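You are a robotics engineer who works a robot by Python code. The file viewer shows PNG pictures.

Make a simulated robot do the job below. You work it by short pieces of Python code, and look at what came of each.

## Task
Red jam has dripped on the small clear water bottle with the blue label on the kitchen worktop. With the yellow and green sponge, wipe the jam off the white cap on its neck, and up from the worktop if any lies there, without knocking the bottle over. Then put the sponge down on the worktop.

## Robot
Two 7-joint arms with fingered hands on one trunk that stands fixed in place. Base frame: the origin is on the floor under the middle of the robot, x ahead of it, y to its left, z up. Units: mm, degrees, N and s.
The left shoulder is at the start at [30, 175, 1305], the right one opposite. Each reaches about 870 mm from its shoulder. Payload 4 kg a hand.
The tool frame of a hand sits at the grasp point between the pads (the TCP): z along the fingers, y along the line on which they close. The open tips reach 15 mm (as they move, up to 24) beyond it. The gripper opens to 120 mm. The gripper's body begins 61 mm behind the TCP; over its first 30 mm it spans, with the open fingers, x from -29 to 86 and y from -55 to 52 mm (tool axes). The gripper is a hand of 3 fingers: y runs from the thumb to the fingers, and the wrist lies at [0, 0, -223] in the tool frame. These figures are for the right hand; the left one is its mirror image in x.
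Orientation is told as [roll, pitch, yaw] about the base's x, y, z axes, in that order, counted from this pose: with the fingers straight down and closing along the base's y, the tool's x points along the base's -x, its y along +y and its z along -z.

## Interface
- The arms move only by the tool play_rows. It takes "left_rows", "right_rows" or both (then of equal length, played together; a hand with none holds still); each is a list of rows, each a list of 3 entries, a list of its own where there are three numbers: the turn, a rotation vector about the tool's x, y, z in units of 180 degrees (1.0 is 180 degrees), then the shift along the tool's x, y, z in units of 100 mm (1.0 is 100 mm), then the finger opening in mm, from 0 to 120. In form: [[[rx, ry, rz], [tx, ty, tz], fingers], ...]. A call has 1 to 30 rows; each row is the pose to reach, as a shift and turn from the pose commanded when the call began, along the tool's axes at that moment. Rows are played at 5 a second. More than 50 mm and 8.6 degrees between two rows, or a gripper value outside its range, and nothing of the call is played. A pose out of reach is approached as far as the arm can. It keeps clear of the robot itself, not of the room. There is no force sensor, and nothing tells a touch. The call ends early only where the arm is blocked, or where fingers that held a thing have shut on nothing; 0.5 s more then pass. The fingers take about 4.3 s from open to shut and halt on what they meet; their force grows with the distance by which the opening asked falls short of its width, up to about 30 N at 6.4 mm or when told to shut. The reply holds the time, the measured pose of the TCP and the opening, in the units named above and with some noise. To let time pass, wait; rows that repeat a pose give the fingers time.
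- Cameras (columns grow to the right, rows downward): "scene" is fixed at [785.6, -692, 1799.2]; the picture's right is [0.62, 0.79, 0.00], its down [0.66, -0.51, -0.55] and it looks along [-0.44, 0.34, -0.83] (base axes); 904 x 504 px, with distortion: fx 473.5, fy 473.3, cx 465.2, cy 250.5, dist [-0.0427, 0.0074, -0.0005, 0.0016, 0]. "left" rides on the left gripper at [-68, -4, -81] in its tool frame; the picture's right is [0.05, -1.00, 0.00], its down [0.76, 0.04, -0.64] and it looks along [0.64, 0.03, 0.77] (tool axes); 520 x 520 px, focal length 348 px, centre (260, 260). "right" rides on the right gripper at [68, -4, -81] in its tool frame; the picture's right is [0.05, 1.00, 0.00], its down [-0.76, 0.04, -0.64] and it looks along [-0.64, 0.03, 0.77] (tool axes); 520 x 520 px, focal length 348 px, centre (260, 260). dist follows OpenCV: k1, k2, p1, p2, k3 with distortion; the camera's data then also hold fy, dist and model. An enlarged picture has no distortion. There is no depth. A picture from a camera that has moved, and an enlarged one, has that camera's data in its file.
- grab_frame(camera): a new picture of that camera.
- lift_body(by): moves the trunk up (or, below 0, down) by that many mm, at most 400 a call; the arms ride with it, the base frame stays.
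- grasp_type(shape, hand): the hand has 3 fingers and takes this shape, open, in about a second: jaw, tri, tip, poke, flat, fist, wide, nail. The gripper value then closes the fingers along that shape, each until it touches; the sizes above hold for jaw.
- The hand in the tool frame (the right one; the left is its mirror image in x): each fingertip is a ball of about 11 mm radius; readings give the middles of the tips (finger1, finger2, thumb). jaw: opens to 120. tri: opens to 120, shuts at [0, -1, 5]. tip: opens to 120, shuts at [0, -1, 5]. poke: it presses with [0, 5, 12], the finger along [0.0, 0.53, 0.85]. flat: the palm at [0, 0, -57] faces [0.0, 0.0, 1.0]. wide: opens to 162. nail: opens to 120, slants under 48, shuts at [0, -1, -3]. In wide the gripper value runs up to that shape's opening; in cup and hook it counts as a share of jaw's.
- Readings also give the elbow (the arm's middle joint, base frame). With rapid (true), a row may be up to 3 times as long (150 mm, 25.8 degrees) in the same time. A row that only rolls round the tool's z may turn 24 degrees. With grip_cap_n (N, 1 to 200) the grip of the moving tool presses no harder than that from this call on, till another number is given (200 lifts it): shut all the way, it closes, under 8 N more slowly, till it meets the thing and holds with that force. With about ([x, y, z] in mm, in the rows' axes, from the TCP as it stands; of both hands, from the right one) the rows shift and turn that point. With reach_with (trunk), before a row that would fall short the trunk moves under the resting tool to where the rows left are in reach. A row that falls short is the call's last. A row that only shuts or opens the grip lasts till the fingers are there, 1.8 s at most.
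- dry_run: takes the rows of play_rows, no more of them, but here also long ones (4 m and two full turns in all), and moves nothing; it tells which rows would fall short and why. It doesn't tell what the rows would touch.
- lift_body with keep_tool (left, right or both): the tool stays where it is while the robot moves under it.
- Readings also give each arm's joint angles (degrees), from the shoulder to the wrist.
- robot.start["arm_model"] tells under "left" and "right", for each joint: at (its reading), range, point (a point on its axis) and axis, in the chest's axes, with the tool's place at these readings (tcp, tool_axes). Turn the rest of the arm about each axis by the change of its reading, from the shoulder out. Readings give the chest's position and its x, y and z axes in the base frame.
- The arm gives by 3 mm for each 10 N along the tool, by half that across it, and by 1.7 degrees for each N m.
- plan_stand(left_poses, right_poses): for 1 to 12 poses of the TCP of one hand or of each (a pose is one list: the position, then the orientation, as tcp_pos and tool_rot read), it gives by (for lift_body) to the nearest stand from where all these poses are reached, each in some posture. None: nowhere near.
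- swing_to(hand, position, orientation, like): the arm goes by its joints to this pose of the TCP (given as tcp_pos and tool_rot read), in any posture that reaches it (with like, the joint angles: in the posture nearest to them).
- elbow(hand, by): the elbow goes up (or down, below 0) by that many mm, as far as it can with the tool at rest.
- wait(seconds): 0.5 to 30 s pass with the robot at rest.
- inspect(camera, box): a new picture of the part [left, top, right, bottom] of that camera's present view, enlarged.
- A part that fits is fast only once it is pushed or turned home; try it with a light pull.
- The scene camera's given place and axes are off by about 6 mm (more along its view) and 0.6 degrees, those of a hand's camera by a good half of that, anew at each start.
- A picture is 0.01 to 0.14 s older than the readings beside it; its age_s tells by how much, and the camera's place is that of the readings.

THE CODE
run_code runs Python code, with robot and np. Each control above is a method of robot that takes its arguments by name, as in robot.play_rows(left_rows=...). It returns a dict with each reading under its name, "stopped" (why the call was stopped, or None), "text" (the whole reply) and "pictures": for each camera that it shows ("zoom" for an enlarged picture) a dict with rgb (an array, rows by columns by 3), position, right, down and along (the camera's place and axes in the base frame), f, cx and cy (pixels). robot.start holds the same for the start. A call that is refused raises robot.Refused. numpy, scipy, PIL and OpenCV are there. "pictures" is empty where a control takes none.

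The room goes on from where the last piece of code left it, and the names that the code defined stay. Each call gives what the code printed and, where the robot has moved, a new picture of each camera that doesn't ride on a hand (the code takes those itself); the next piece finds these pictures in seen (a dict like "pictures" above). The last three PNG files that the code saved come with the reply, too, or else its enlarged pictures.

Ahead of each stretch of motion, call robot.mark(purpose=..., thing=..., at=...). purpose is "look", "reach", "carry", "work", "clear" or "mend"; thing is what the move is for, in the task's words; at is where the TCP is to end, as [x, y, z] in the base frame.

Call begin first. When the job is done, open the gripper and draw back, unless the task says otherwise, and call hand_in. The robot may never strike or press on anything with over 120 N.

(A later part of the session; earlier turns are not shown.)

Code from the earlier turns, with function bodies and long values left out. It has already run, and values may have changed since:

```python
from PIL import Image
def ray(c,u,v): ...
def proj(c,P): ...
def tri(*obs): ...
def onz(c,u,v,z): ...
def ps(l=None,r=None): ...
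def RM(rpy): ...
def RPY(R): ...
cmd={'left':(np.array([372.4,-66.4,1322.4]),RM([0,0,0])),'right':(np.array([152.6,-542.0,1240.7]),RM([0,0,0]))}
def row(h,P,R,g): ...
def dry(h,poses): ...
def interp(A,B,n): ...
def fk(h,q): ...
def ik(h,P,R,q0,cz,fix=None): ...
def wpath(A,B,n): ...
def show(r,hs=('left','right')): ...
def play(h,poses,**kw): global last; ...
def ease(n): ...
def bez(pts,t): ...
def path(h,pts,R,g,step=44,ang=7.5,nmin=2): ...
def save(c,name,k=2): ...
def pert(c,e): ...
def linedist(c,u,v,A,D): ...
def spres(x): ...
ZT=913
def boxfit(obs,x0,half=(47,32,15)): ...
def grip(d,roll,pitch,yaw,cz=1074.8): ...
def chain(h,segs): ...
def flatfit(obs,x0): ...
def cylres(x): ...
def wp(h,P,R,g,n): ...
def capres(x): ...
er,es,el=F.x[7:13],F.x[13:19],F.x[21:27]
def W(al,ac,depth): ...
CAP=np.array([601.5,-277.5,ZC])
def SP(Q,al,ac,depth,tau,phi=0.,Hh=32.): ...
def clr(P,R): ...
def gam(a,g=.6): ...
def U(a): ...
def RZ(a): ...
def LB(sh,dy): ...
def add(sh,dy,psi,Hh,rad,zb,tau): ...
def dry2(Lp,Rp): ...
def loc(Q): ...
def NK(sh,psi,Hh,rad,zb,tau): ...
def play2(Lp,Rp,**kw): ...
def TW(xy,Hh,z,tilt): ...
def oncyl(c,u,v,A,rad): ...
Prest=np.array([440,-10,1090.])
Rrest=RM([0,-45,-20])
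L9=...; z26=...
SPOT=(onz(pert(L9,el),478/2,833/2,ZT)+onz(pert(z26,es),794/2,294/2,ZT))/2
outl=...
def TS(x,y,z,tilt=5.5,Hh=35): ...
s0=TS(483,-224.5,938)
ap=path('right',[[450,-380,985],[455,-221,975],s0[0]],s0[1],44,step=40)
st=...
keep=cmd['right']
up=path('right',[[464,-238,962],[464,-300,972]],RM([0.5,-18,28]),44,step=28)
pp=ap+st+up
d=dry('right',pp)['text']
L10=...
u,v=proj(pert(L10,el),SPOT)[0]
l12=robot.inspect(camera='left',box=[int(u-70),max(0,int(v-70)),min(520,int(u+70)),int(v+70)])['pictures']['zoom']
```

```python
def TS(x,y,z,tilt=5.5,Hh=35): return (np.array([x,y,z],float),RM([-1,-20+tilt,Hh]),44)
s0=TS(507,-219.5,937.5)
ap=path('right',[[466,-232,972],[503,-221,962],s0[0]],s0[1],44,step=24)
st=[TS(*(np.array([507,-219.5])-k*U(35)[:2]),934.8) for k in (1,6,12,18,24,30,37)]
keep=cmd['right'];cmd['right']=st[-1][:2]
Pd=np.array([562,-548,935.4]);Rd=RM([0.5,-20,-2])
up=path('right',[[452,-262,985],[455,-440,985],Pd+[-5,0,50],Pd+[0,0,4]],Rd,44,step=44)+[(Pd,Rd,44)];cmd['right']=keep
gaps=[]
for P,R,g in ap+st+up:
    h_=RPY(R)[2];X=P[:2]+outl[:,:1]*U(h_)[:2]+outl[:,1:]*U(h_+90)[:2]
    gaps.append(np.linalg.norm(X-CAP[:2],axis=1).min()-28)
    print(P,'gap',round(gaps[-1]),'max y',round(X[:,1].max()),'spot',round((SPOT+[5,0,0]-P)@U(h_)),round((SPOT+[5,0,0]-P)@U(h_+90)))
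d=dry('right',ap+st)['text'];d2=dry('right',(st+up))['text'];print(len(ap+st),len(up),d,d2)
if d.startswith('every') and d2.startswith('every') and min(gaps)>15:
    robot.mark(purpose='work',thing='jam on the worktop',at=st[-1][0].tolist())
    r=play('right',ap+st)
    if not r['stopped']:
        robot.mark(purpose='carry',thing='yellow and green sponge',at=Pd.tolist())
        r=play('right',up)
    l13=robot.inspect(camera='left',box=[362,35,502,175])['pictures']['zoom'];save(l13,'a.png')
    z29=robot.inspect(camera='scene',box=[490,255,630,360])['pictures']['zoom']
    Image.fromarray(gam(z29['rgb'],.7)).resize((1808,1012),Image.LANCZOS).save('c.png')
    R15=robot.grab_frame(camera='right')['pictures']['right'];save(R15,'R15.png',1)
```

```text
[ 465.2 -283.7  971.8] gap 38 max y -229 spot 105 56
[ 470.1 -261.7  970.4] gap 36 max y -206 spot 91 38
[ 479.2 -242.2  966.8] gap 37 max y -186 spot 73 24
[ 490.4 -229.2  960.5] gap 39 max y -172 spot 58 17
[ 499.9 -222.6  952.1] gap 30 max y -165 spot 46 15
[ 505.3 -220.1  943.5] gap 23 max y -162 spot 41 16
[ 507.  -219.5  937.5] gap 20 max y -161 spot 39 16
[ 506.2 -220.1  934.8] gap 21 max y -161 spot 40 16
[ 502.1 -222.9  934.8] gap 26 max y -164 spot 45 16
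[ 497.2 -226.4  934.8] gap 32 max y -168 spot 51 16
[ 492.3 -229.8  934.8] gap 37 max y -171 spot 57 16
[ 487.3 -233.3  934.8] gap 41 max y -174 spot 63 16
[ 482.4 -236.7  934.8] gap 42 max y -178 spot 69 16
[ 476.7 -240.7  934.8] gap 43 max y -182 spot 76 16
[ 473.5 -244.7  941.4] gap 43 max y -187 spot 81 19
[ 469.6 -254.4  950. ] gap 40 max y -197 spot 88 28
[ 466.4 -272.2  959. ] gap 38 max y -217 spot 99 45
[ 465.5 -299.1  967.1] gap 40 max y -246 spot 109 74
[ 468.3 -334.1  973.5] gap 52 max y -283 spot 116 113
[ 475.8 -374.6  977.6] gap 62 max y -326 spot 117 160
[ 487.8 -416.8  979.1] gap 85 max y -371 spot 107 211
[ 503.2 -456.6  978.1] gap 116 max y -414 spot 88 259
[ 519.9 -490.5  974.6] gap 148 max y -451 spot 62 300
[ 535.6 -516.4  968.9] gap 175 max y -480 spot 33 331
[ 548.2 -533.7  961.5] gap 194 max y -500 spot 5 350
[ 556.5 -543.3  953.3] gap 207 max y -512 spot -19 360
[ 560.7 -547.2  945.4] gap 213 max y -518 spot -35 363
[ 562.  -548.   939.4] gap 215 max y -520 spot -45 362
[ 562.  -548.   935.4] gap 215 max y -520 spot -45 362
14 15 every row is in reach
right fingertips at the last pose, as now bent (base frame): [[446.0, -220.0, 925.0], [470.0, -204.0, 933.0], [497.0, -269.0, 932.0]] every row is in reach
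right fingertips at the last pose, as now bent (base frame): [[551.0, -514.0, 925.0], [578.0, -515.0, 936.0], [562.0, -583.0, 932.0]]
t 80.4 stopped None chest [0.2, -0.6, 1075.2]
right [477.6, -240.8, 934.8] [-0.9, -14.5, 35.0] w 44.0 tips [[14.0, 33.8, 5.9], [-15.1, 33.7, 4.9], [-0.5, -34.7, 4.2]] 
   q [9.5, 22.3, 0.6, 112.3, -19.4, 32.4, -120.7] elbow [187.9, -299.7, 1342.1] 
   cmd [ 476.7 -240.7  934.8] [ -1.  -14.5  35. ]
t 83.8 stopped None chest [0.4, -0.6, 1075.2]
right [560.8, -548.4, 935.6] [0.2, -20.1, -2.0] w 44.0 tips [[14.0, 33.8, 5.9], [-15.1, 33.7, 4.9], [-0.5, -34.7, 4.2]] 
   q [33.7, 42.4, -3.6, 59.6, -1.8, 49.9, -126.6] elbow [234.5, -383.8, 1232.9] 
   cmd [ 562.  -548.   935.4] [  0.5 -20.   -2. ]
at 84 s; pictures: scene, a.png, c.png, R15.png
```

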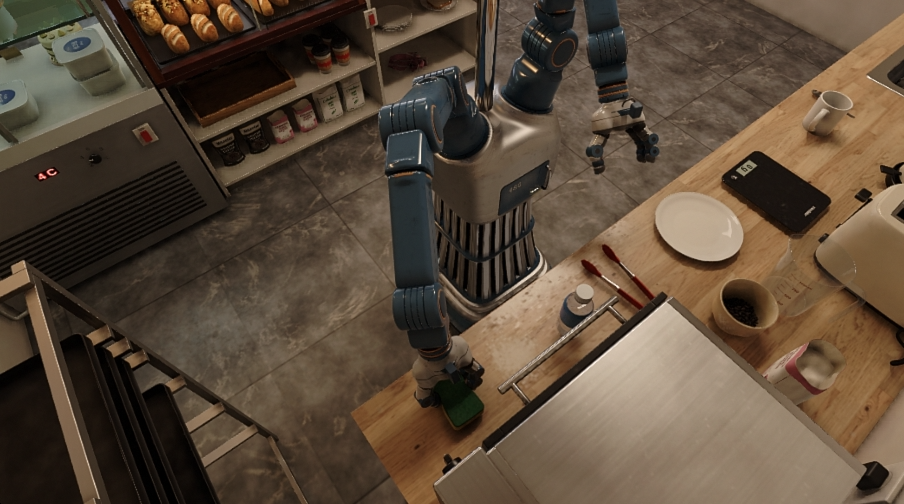

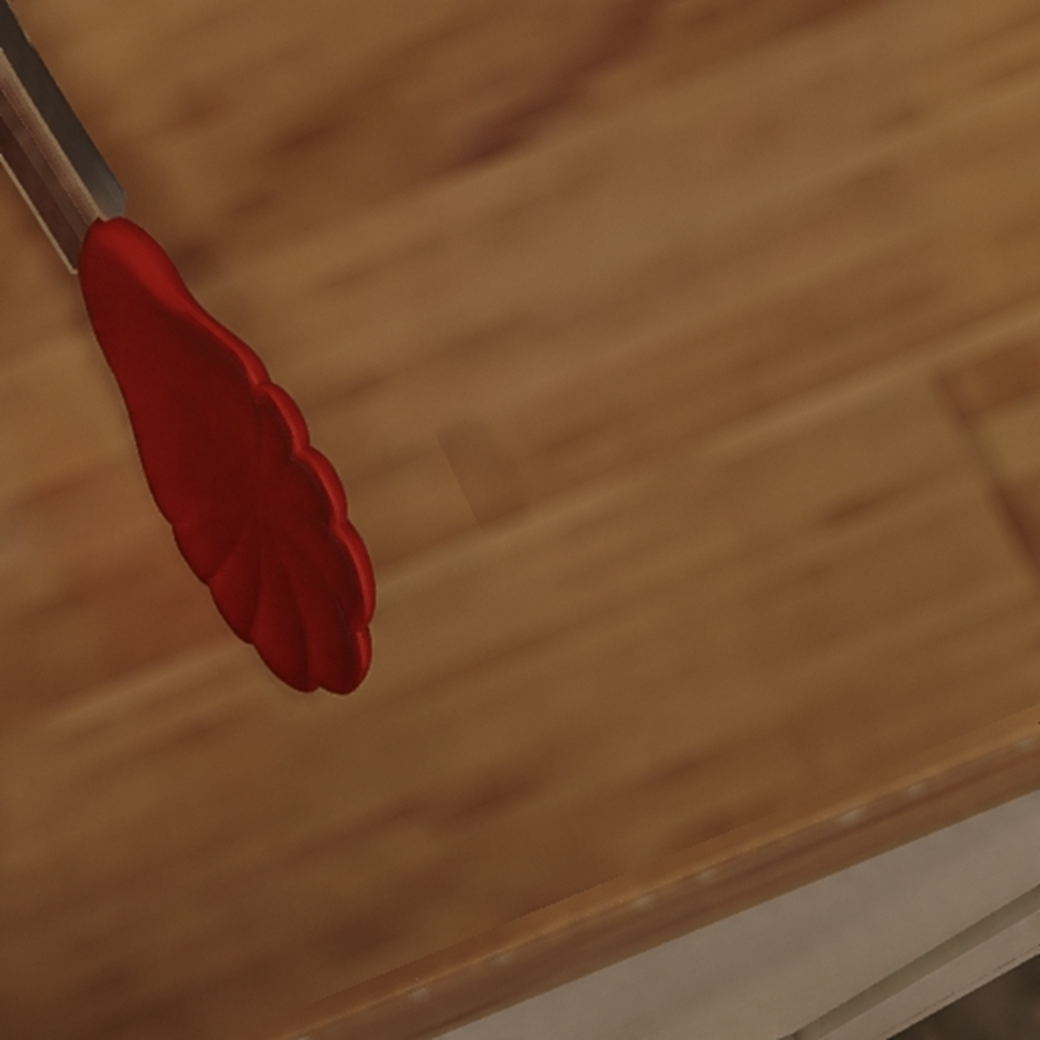

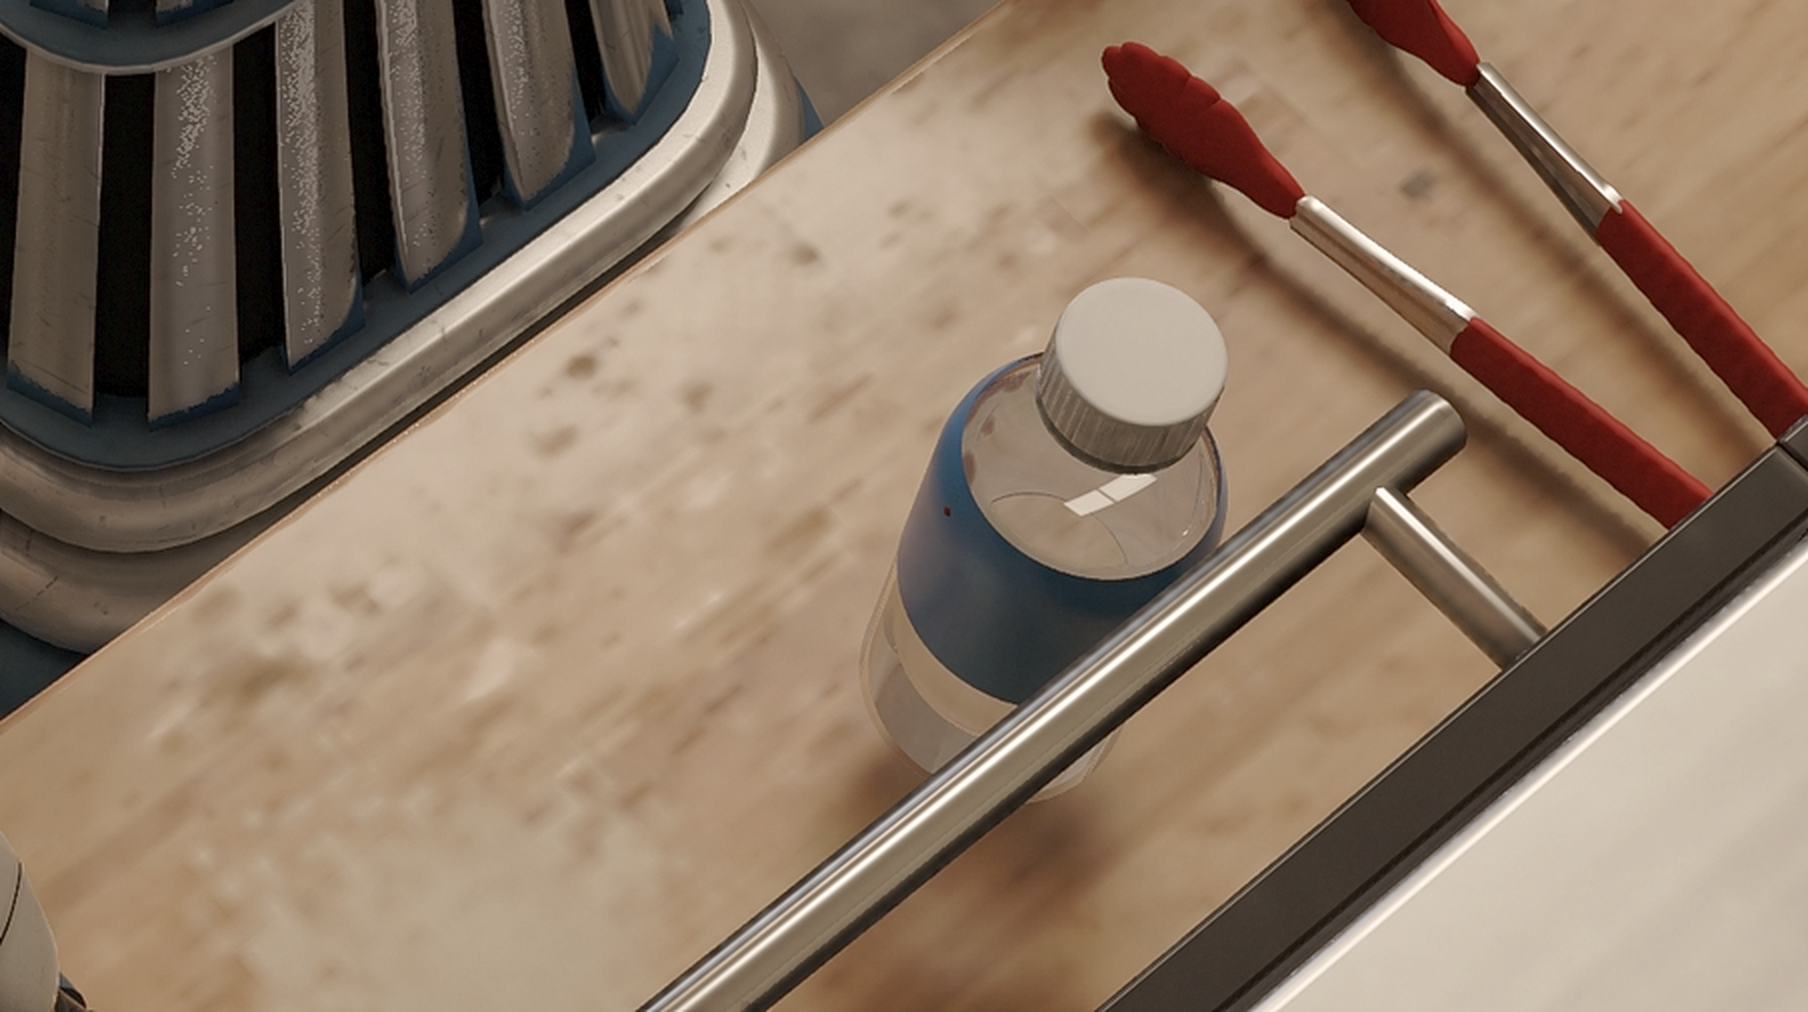

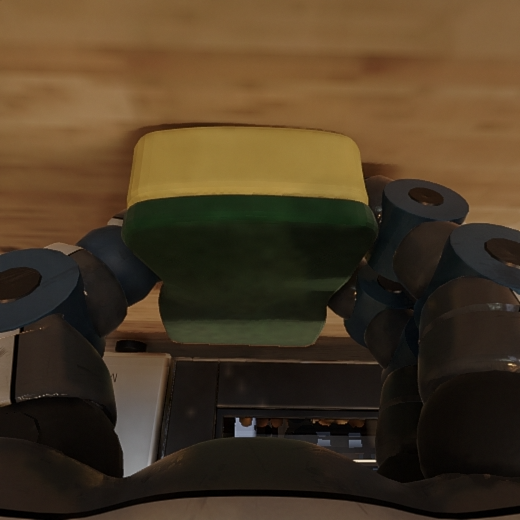

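```python
Pe=np.array([490,-535,1065.])
robot.mark(purpose='clear',thing='yellow and green sponge',at=Pe.tolist())
pp=[(Pd,Rd,86)]+path('right',[[552,-547,1000],Pe],Rd,86,step=34)
r=play('right',pp)
R16=robot.grab_frame(camera='right')['pictures']['right'];save(R16,'R16.png',2)
z30=robot.inspect(camera='scene',box=[400,330,560,450])['pictures']['zoom']
Image.fromarray(gam(z30['rgb'],.7)).resize((1808,1012),Image.LANCZOS).save('b.png')
z31=robot.inspect(camera='scene',box=[520,260,630,350])['pictures']['zoom']
Image.fromarray(gam(z31['rgb'],.7)).resize((1808,1012),Image.LANCZOS).save('c.png')
```

```text
t 86.2 stopped None chest [0.0, -0.5, 1075.2]
right [488.8, -535.5, 1066.2] [0.4, -20.0, -2.0] w 85.3 tips [[16.2, 52.8, 4.8], [-15.6, 52.5, 4.7], [0.5, -55.7, 3.5]] 
   q [32.6, 22.1, -3.4, 71.6, -3.1, 58.4, -126.0] elbow [162.9, -357.3, 1319.5] 
   cmd [ 490. -535. 1065.] [  0.5 -20.   -2. ]
at 86 s; pictures: scene, R16.png, b.png, c.png
```

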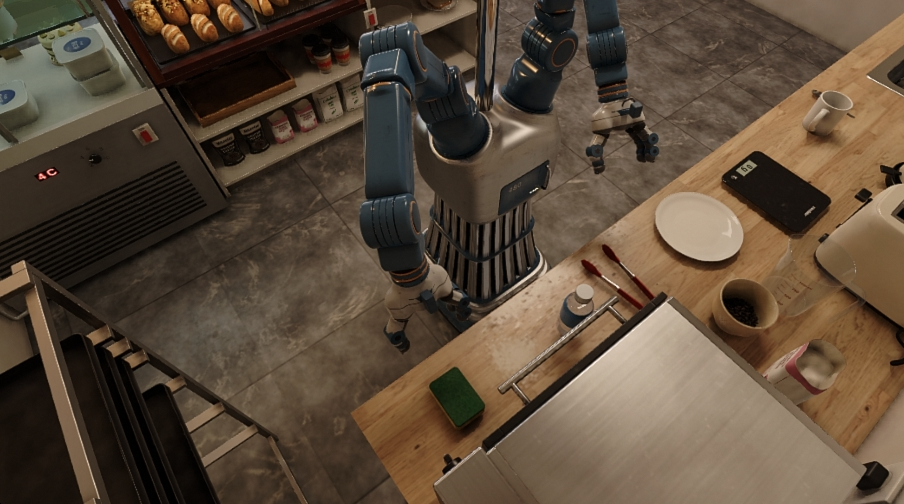

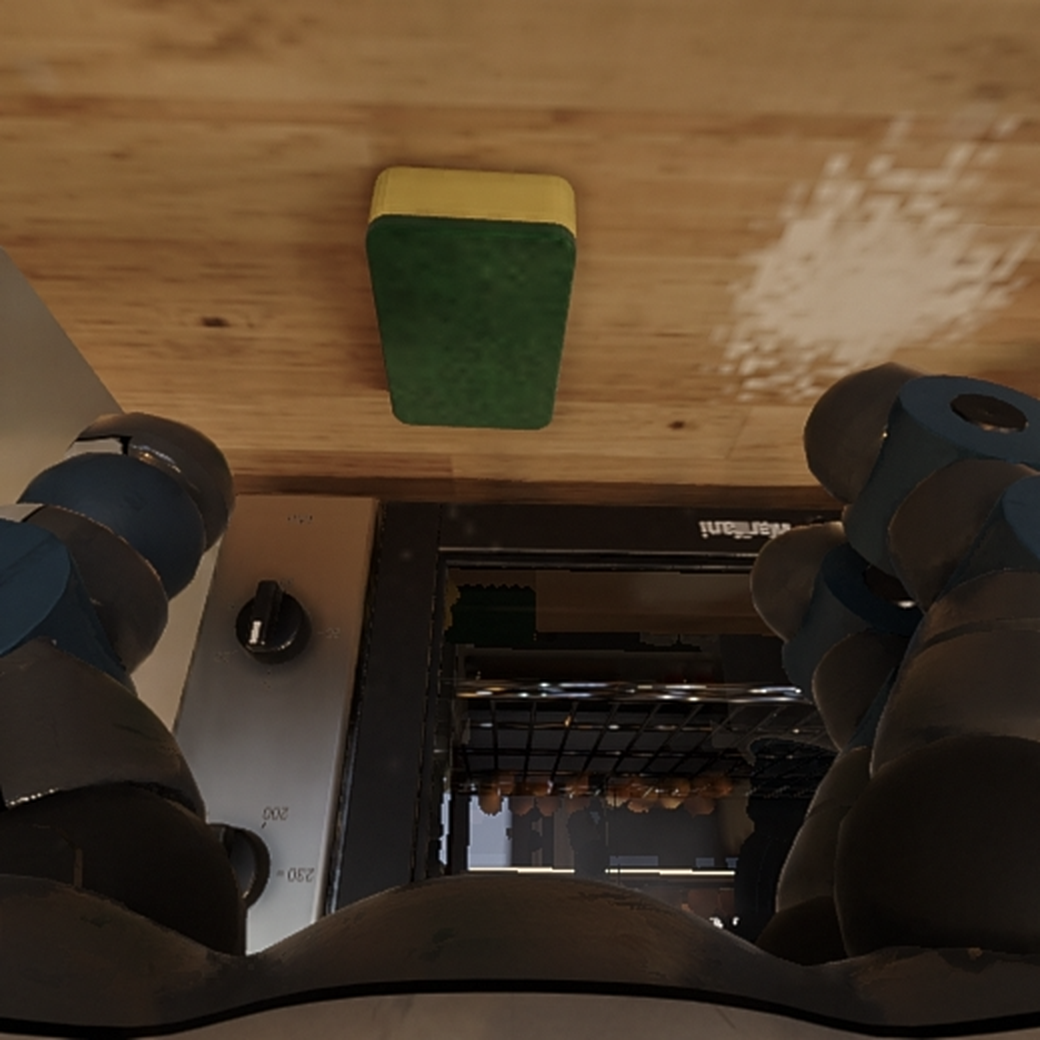

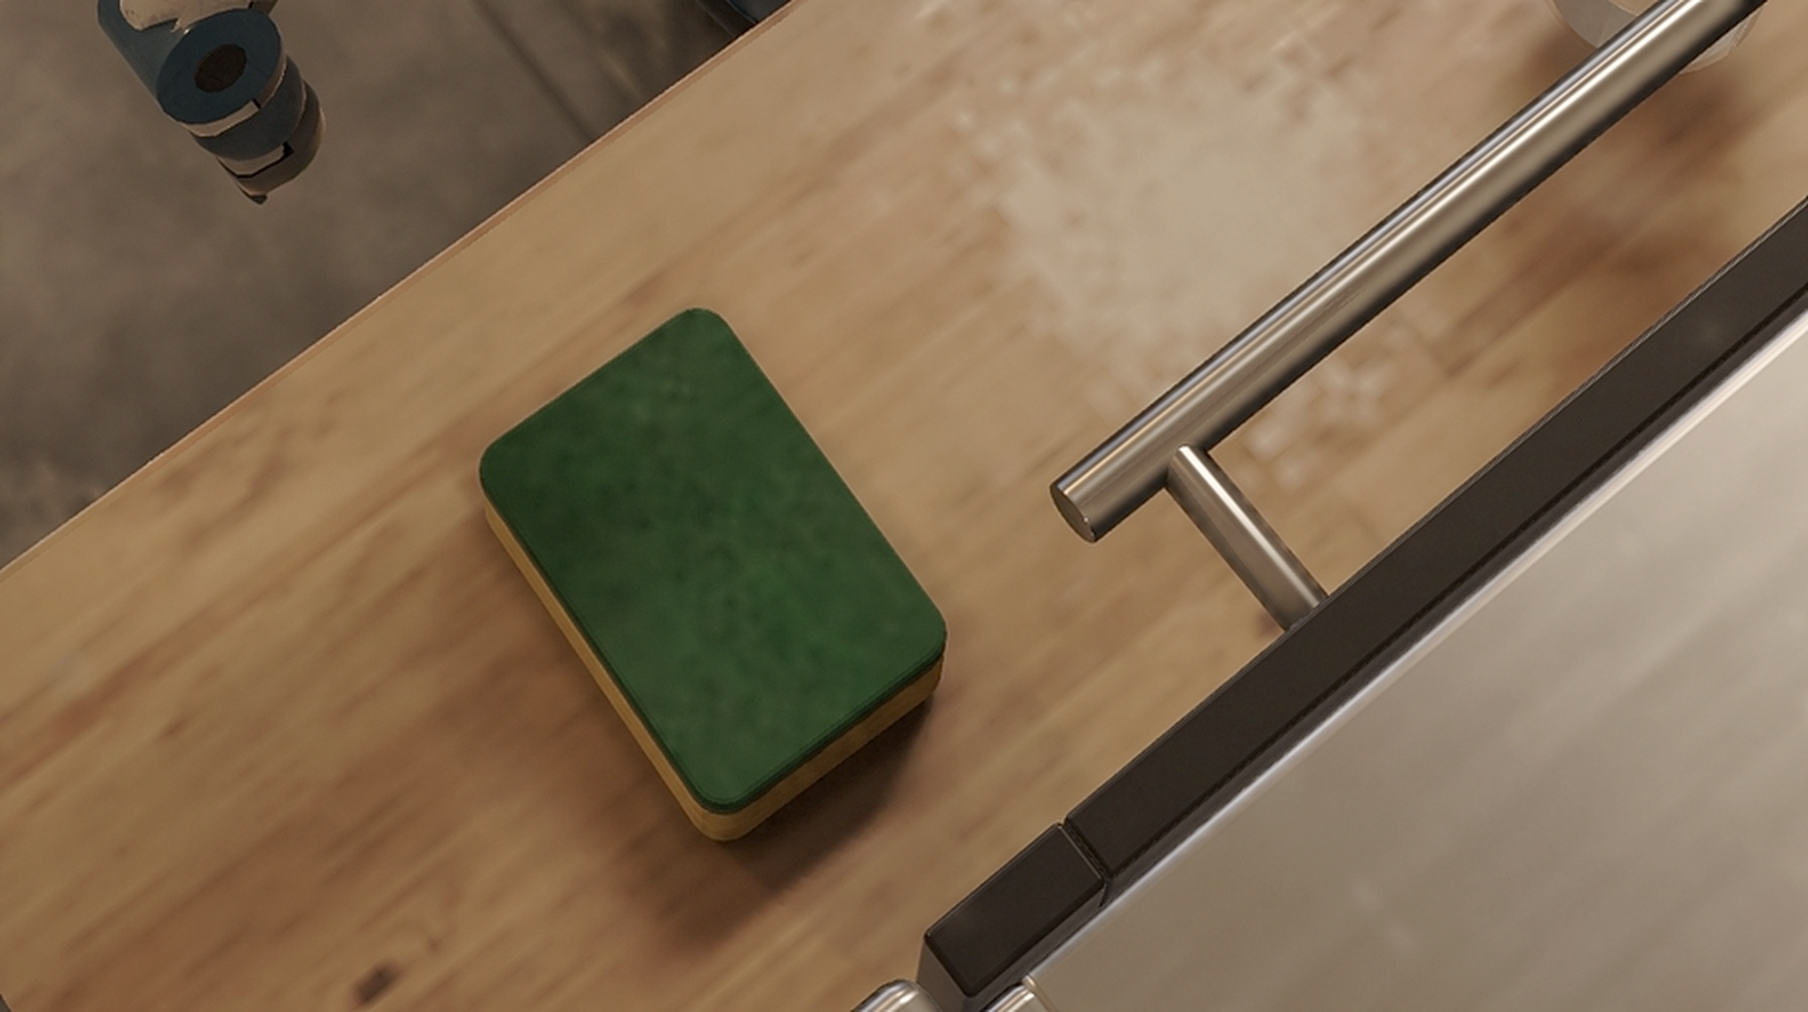

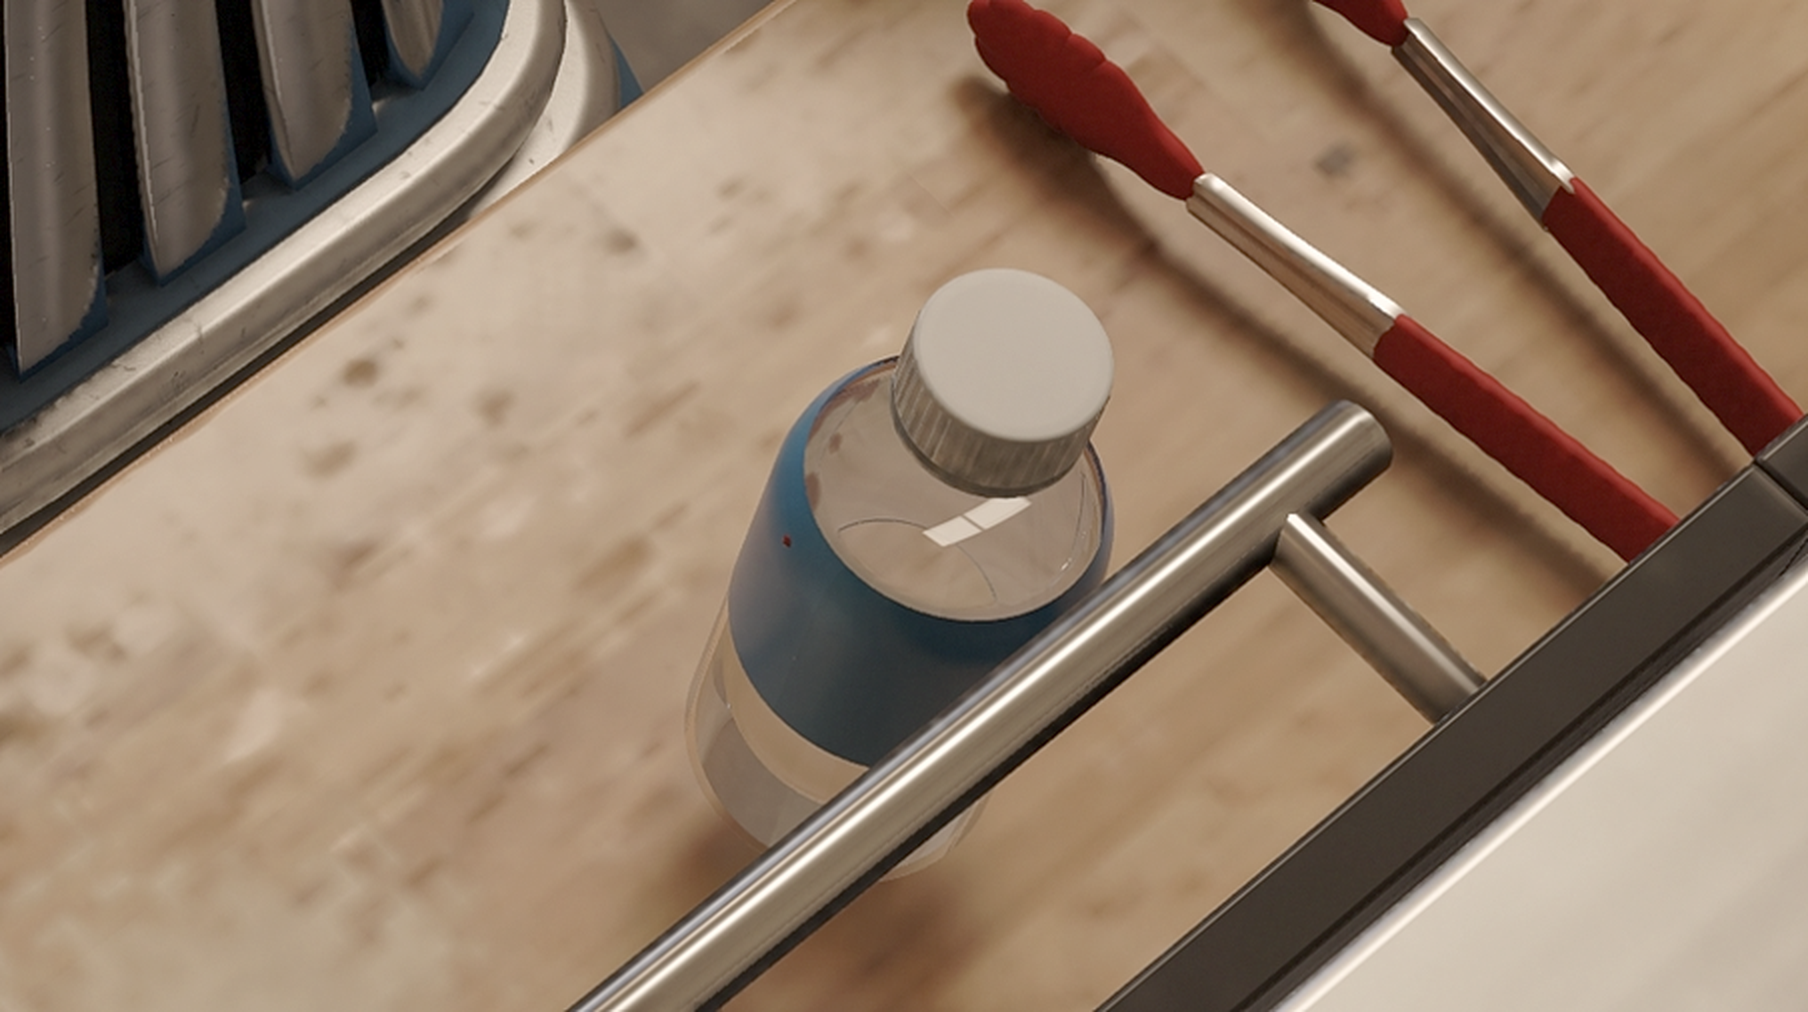

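Request:
hand_in()

```text
Handed in.
```

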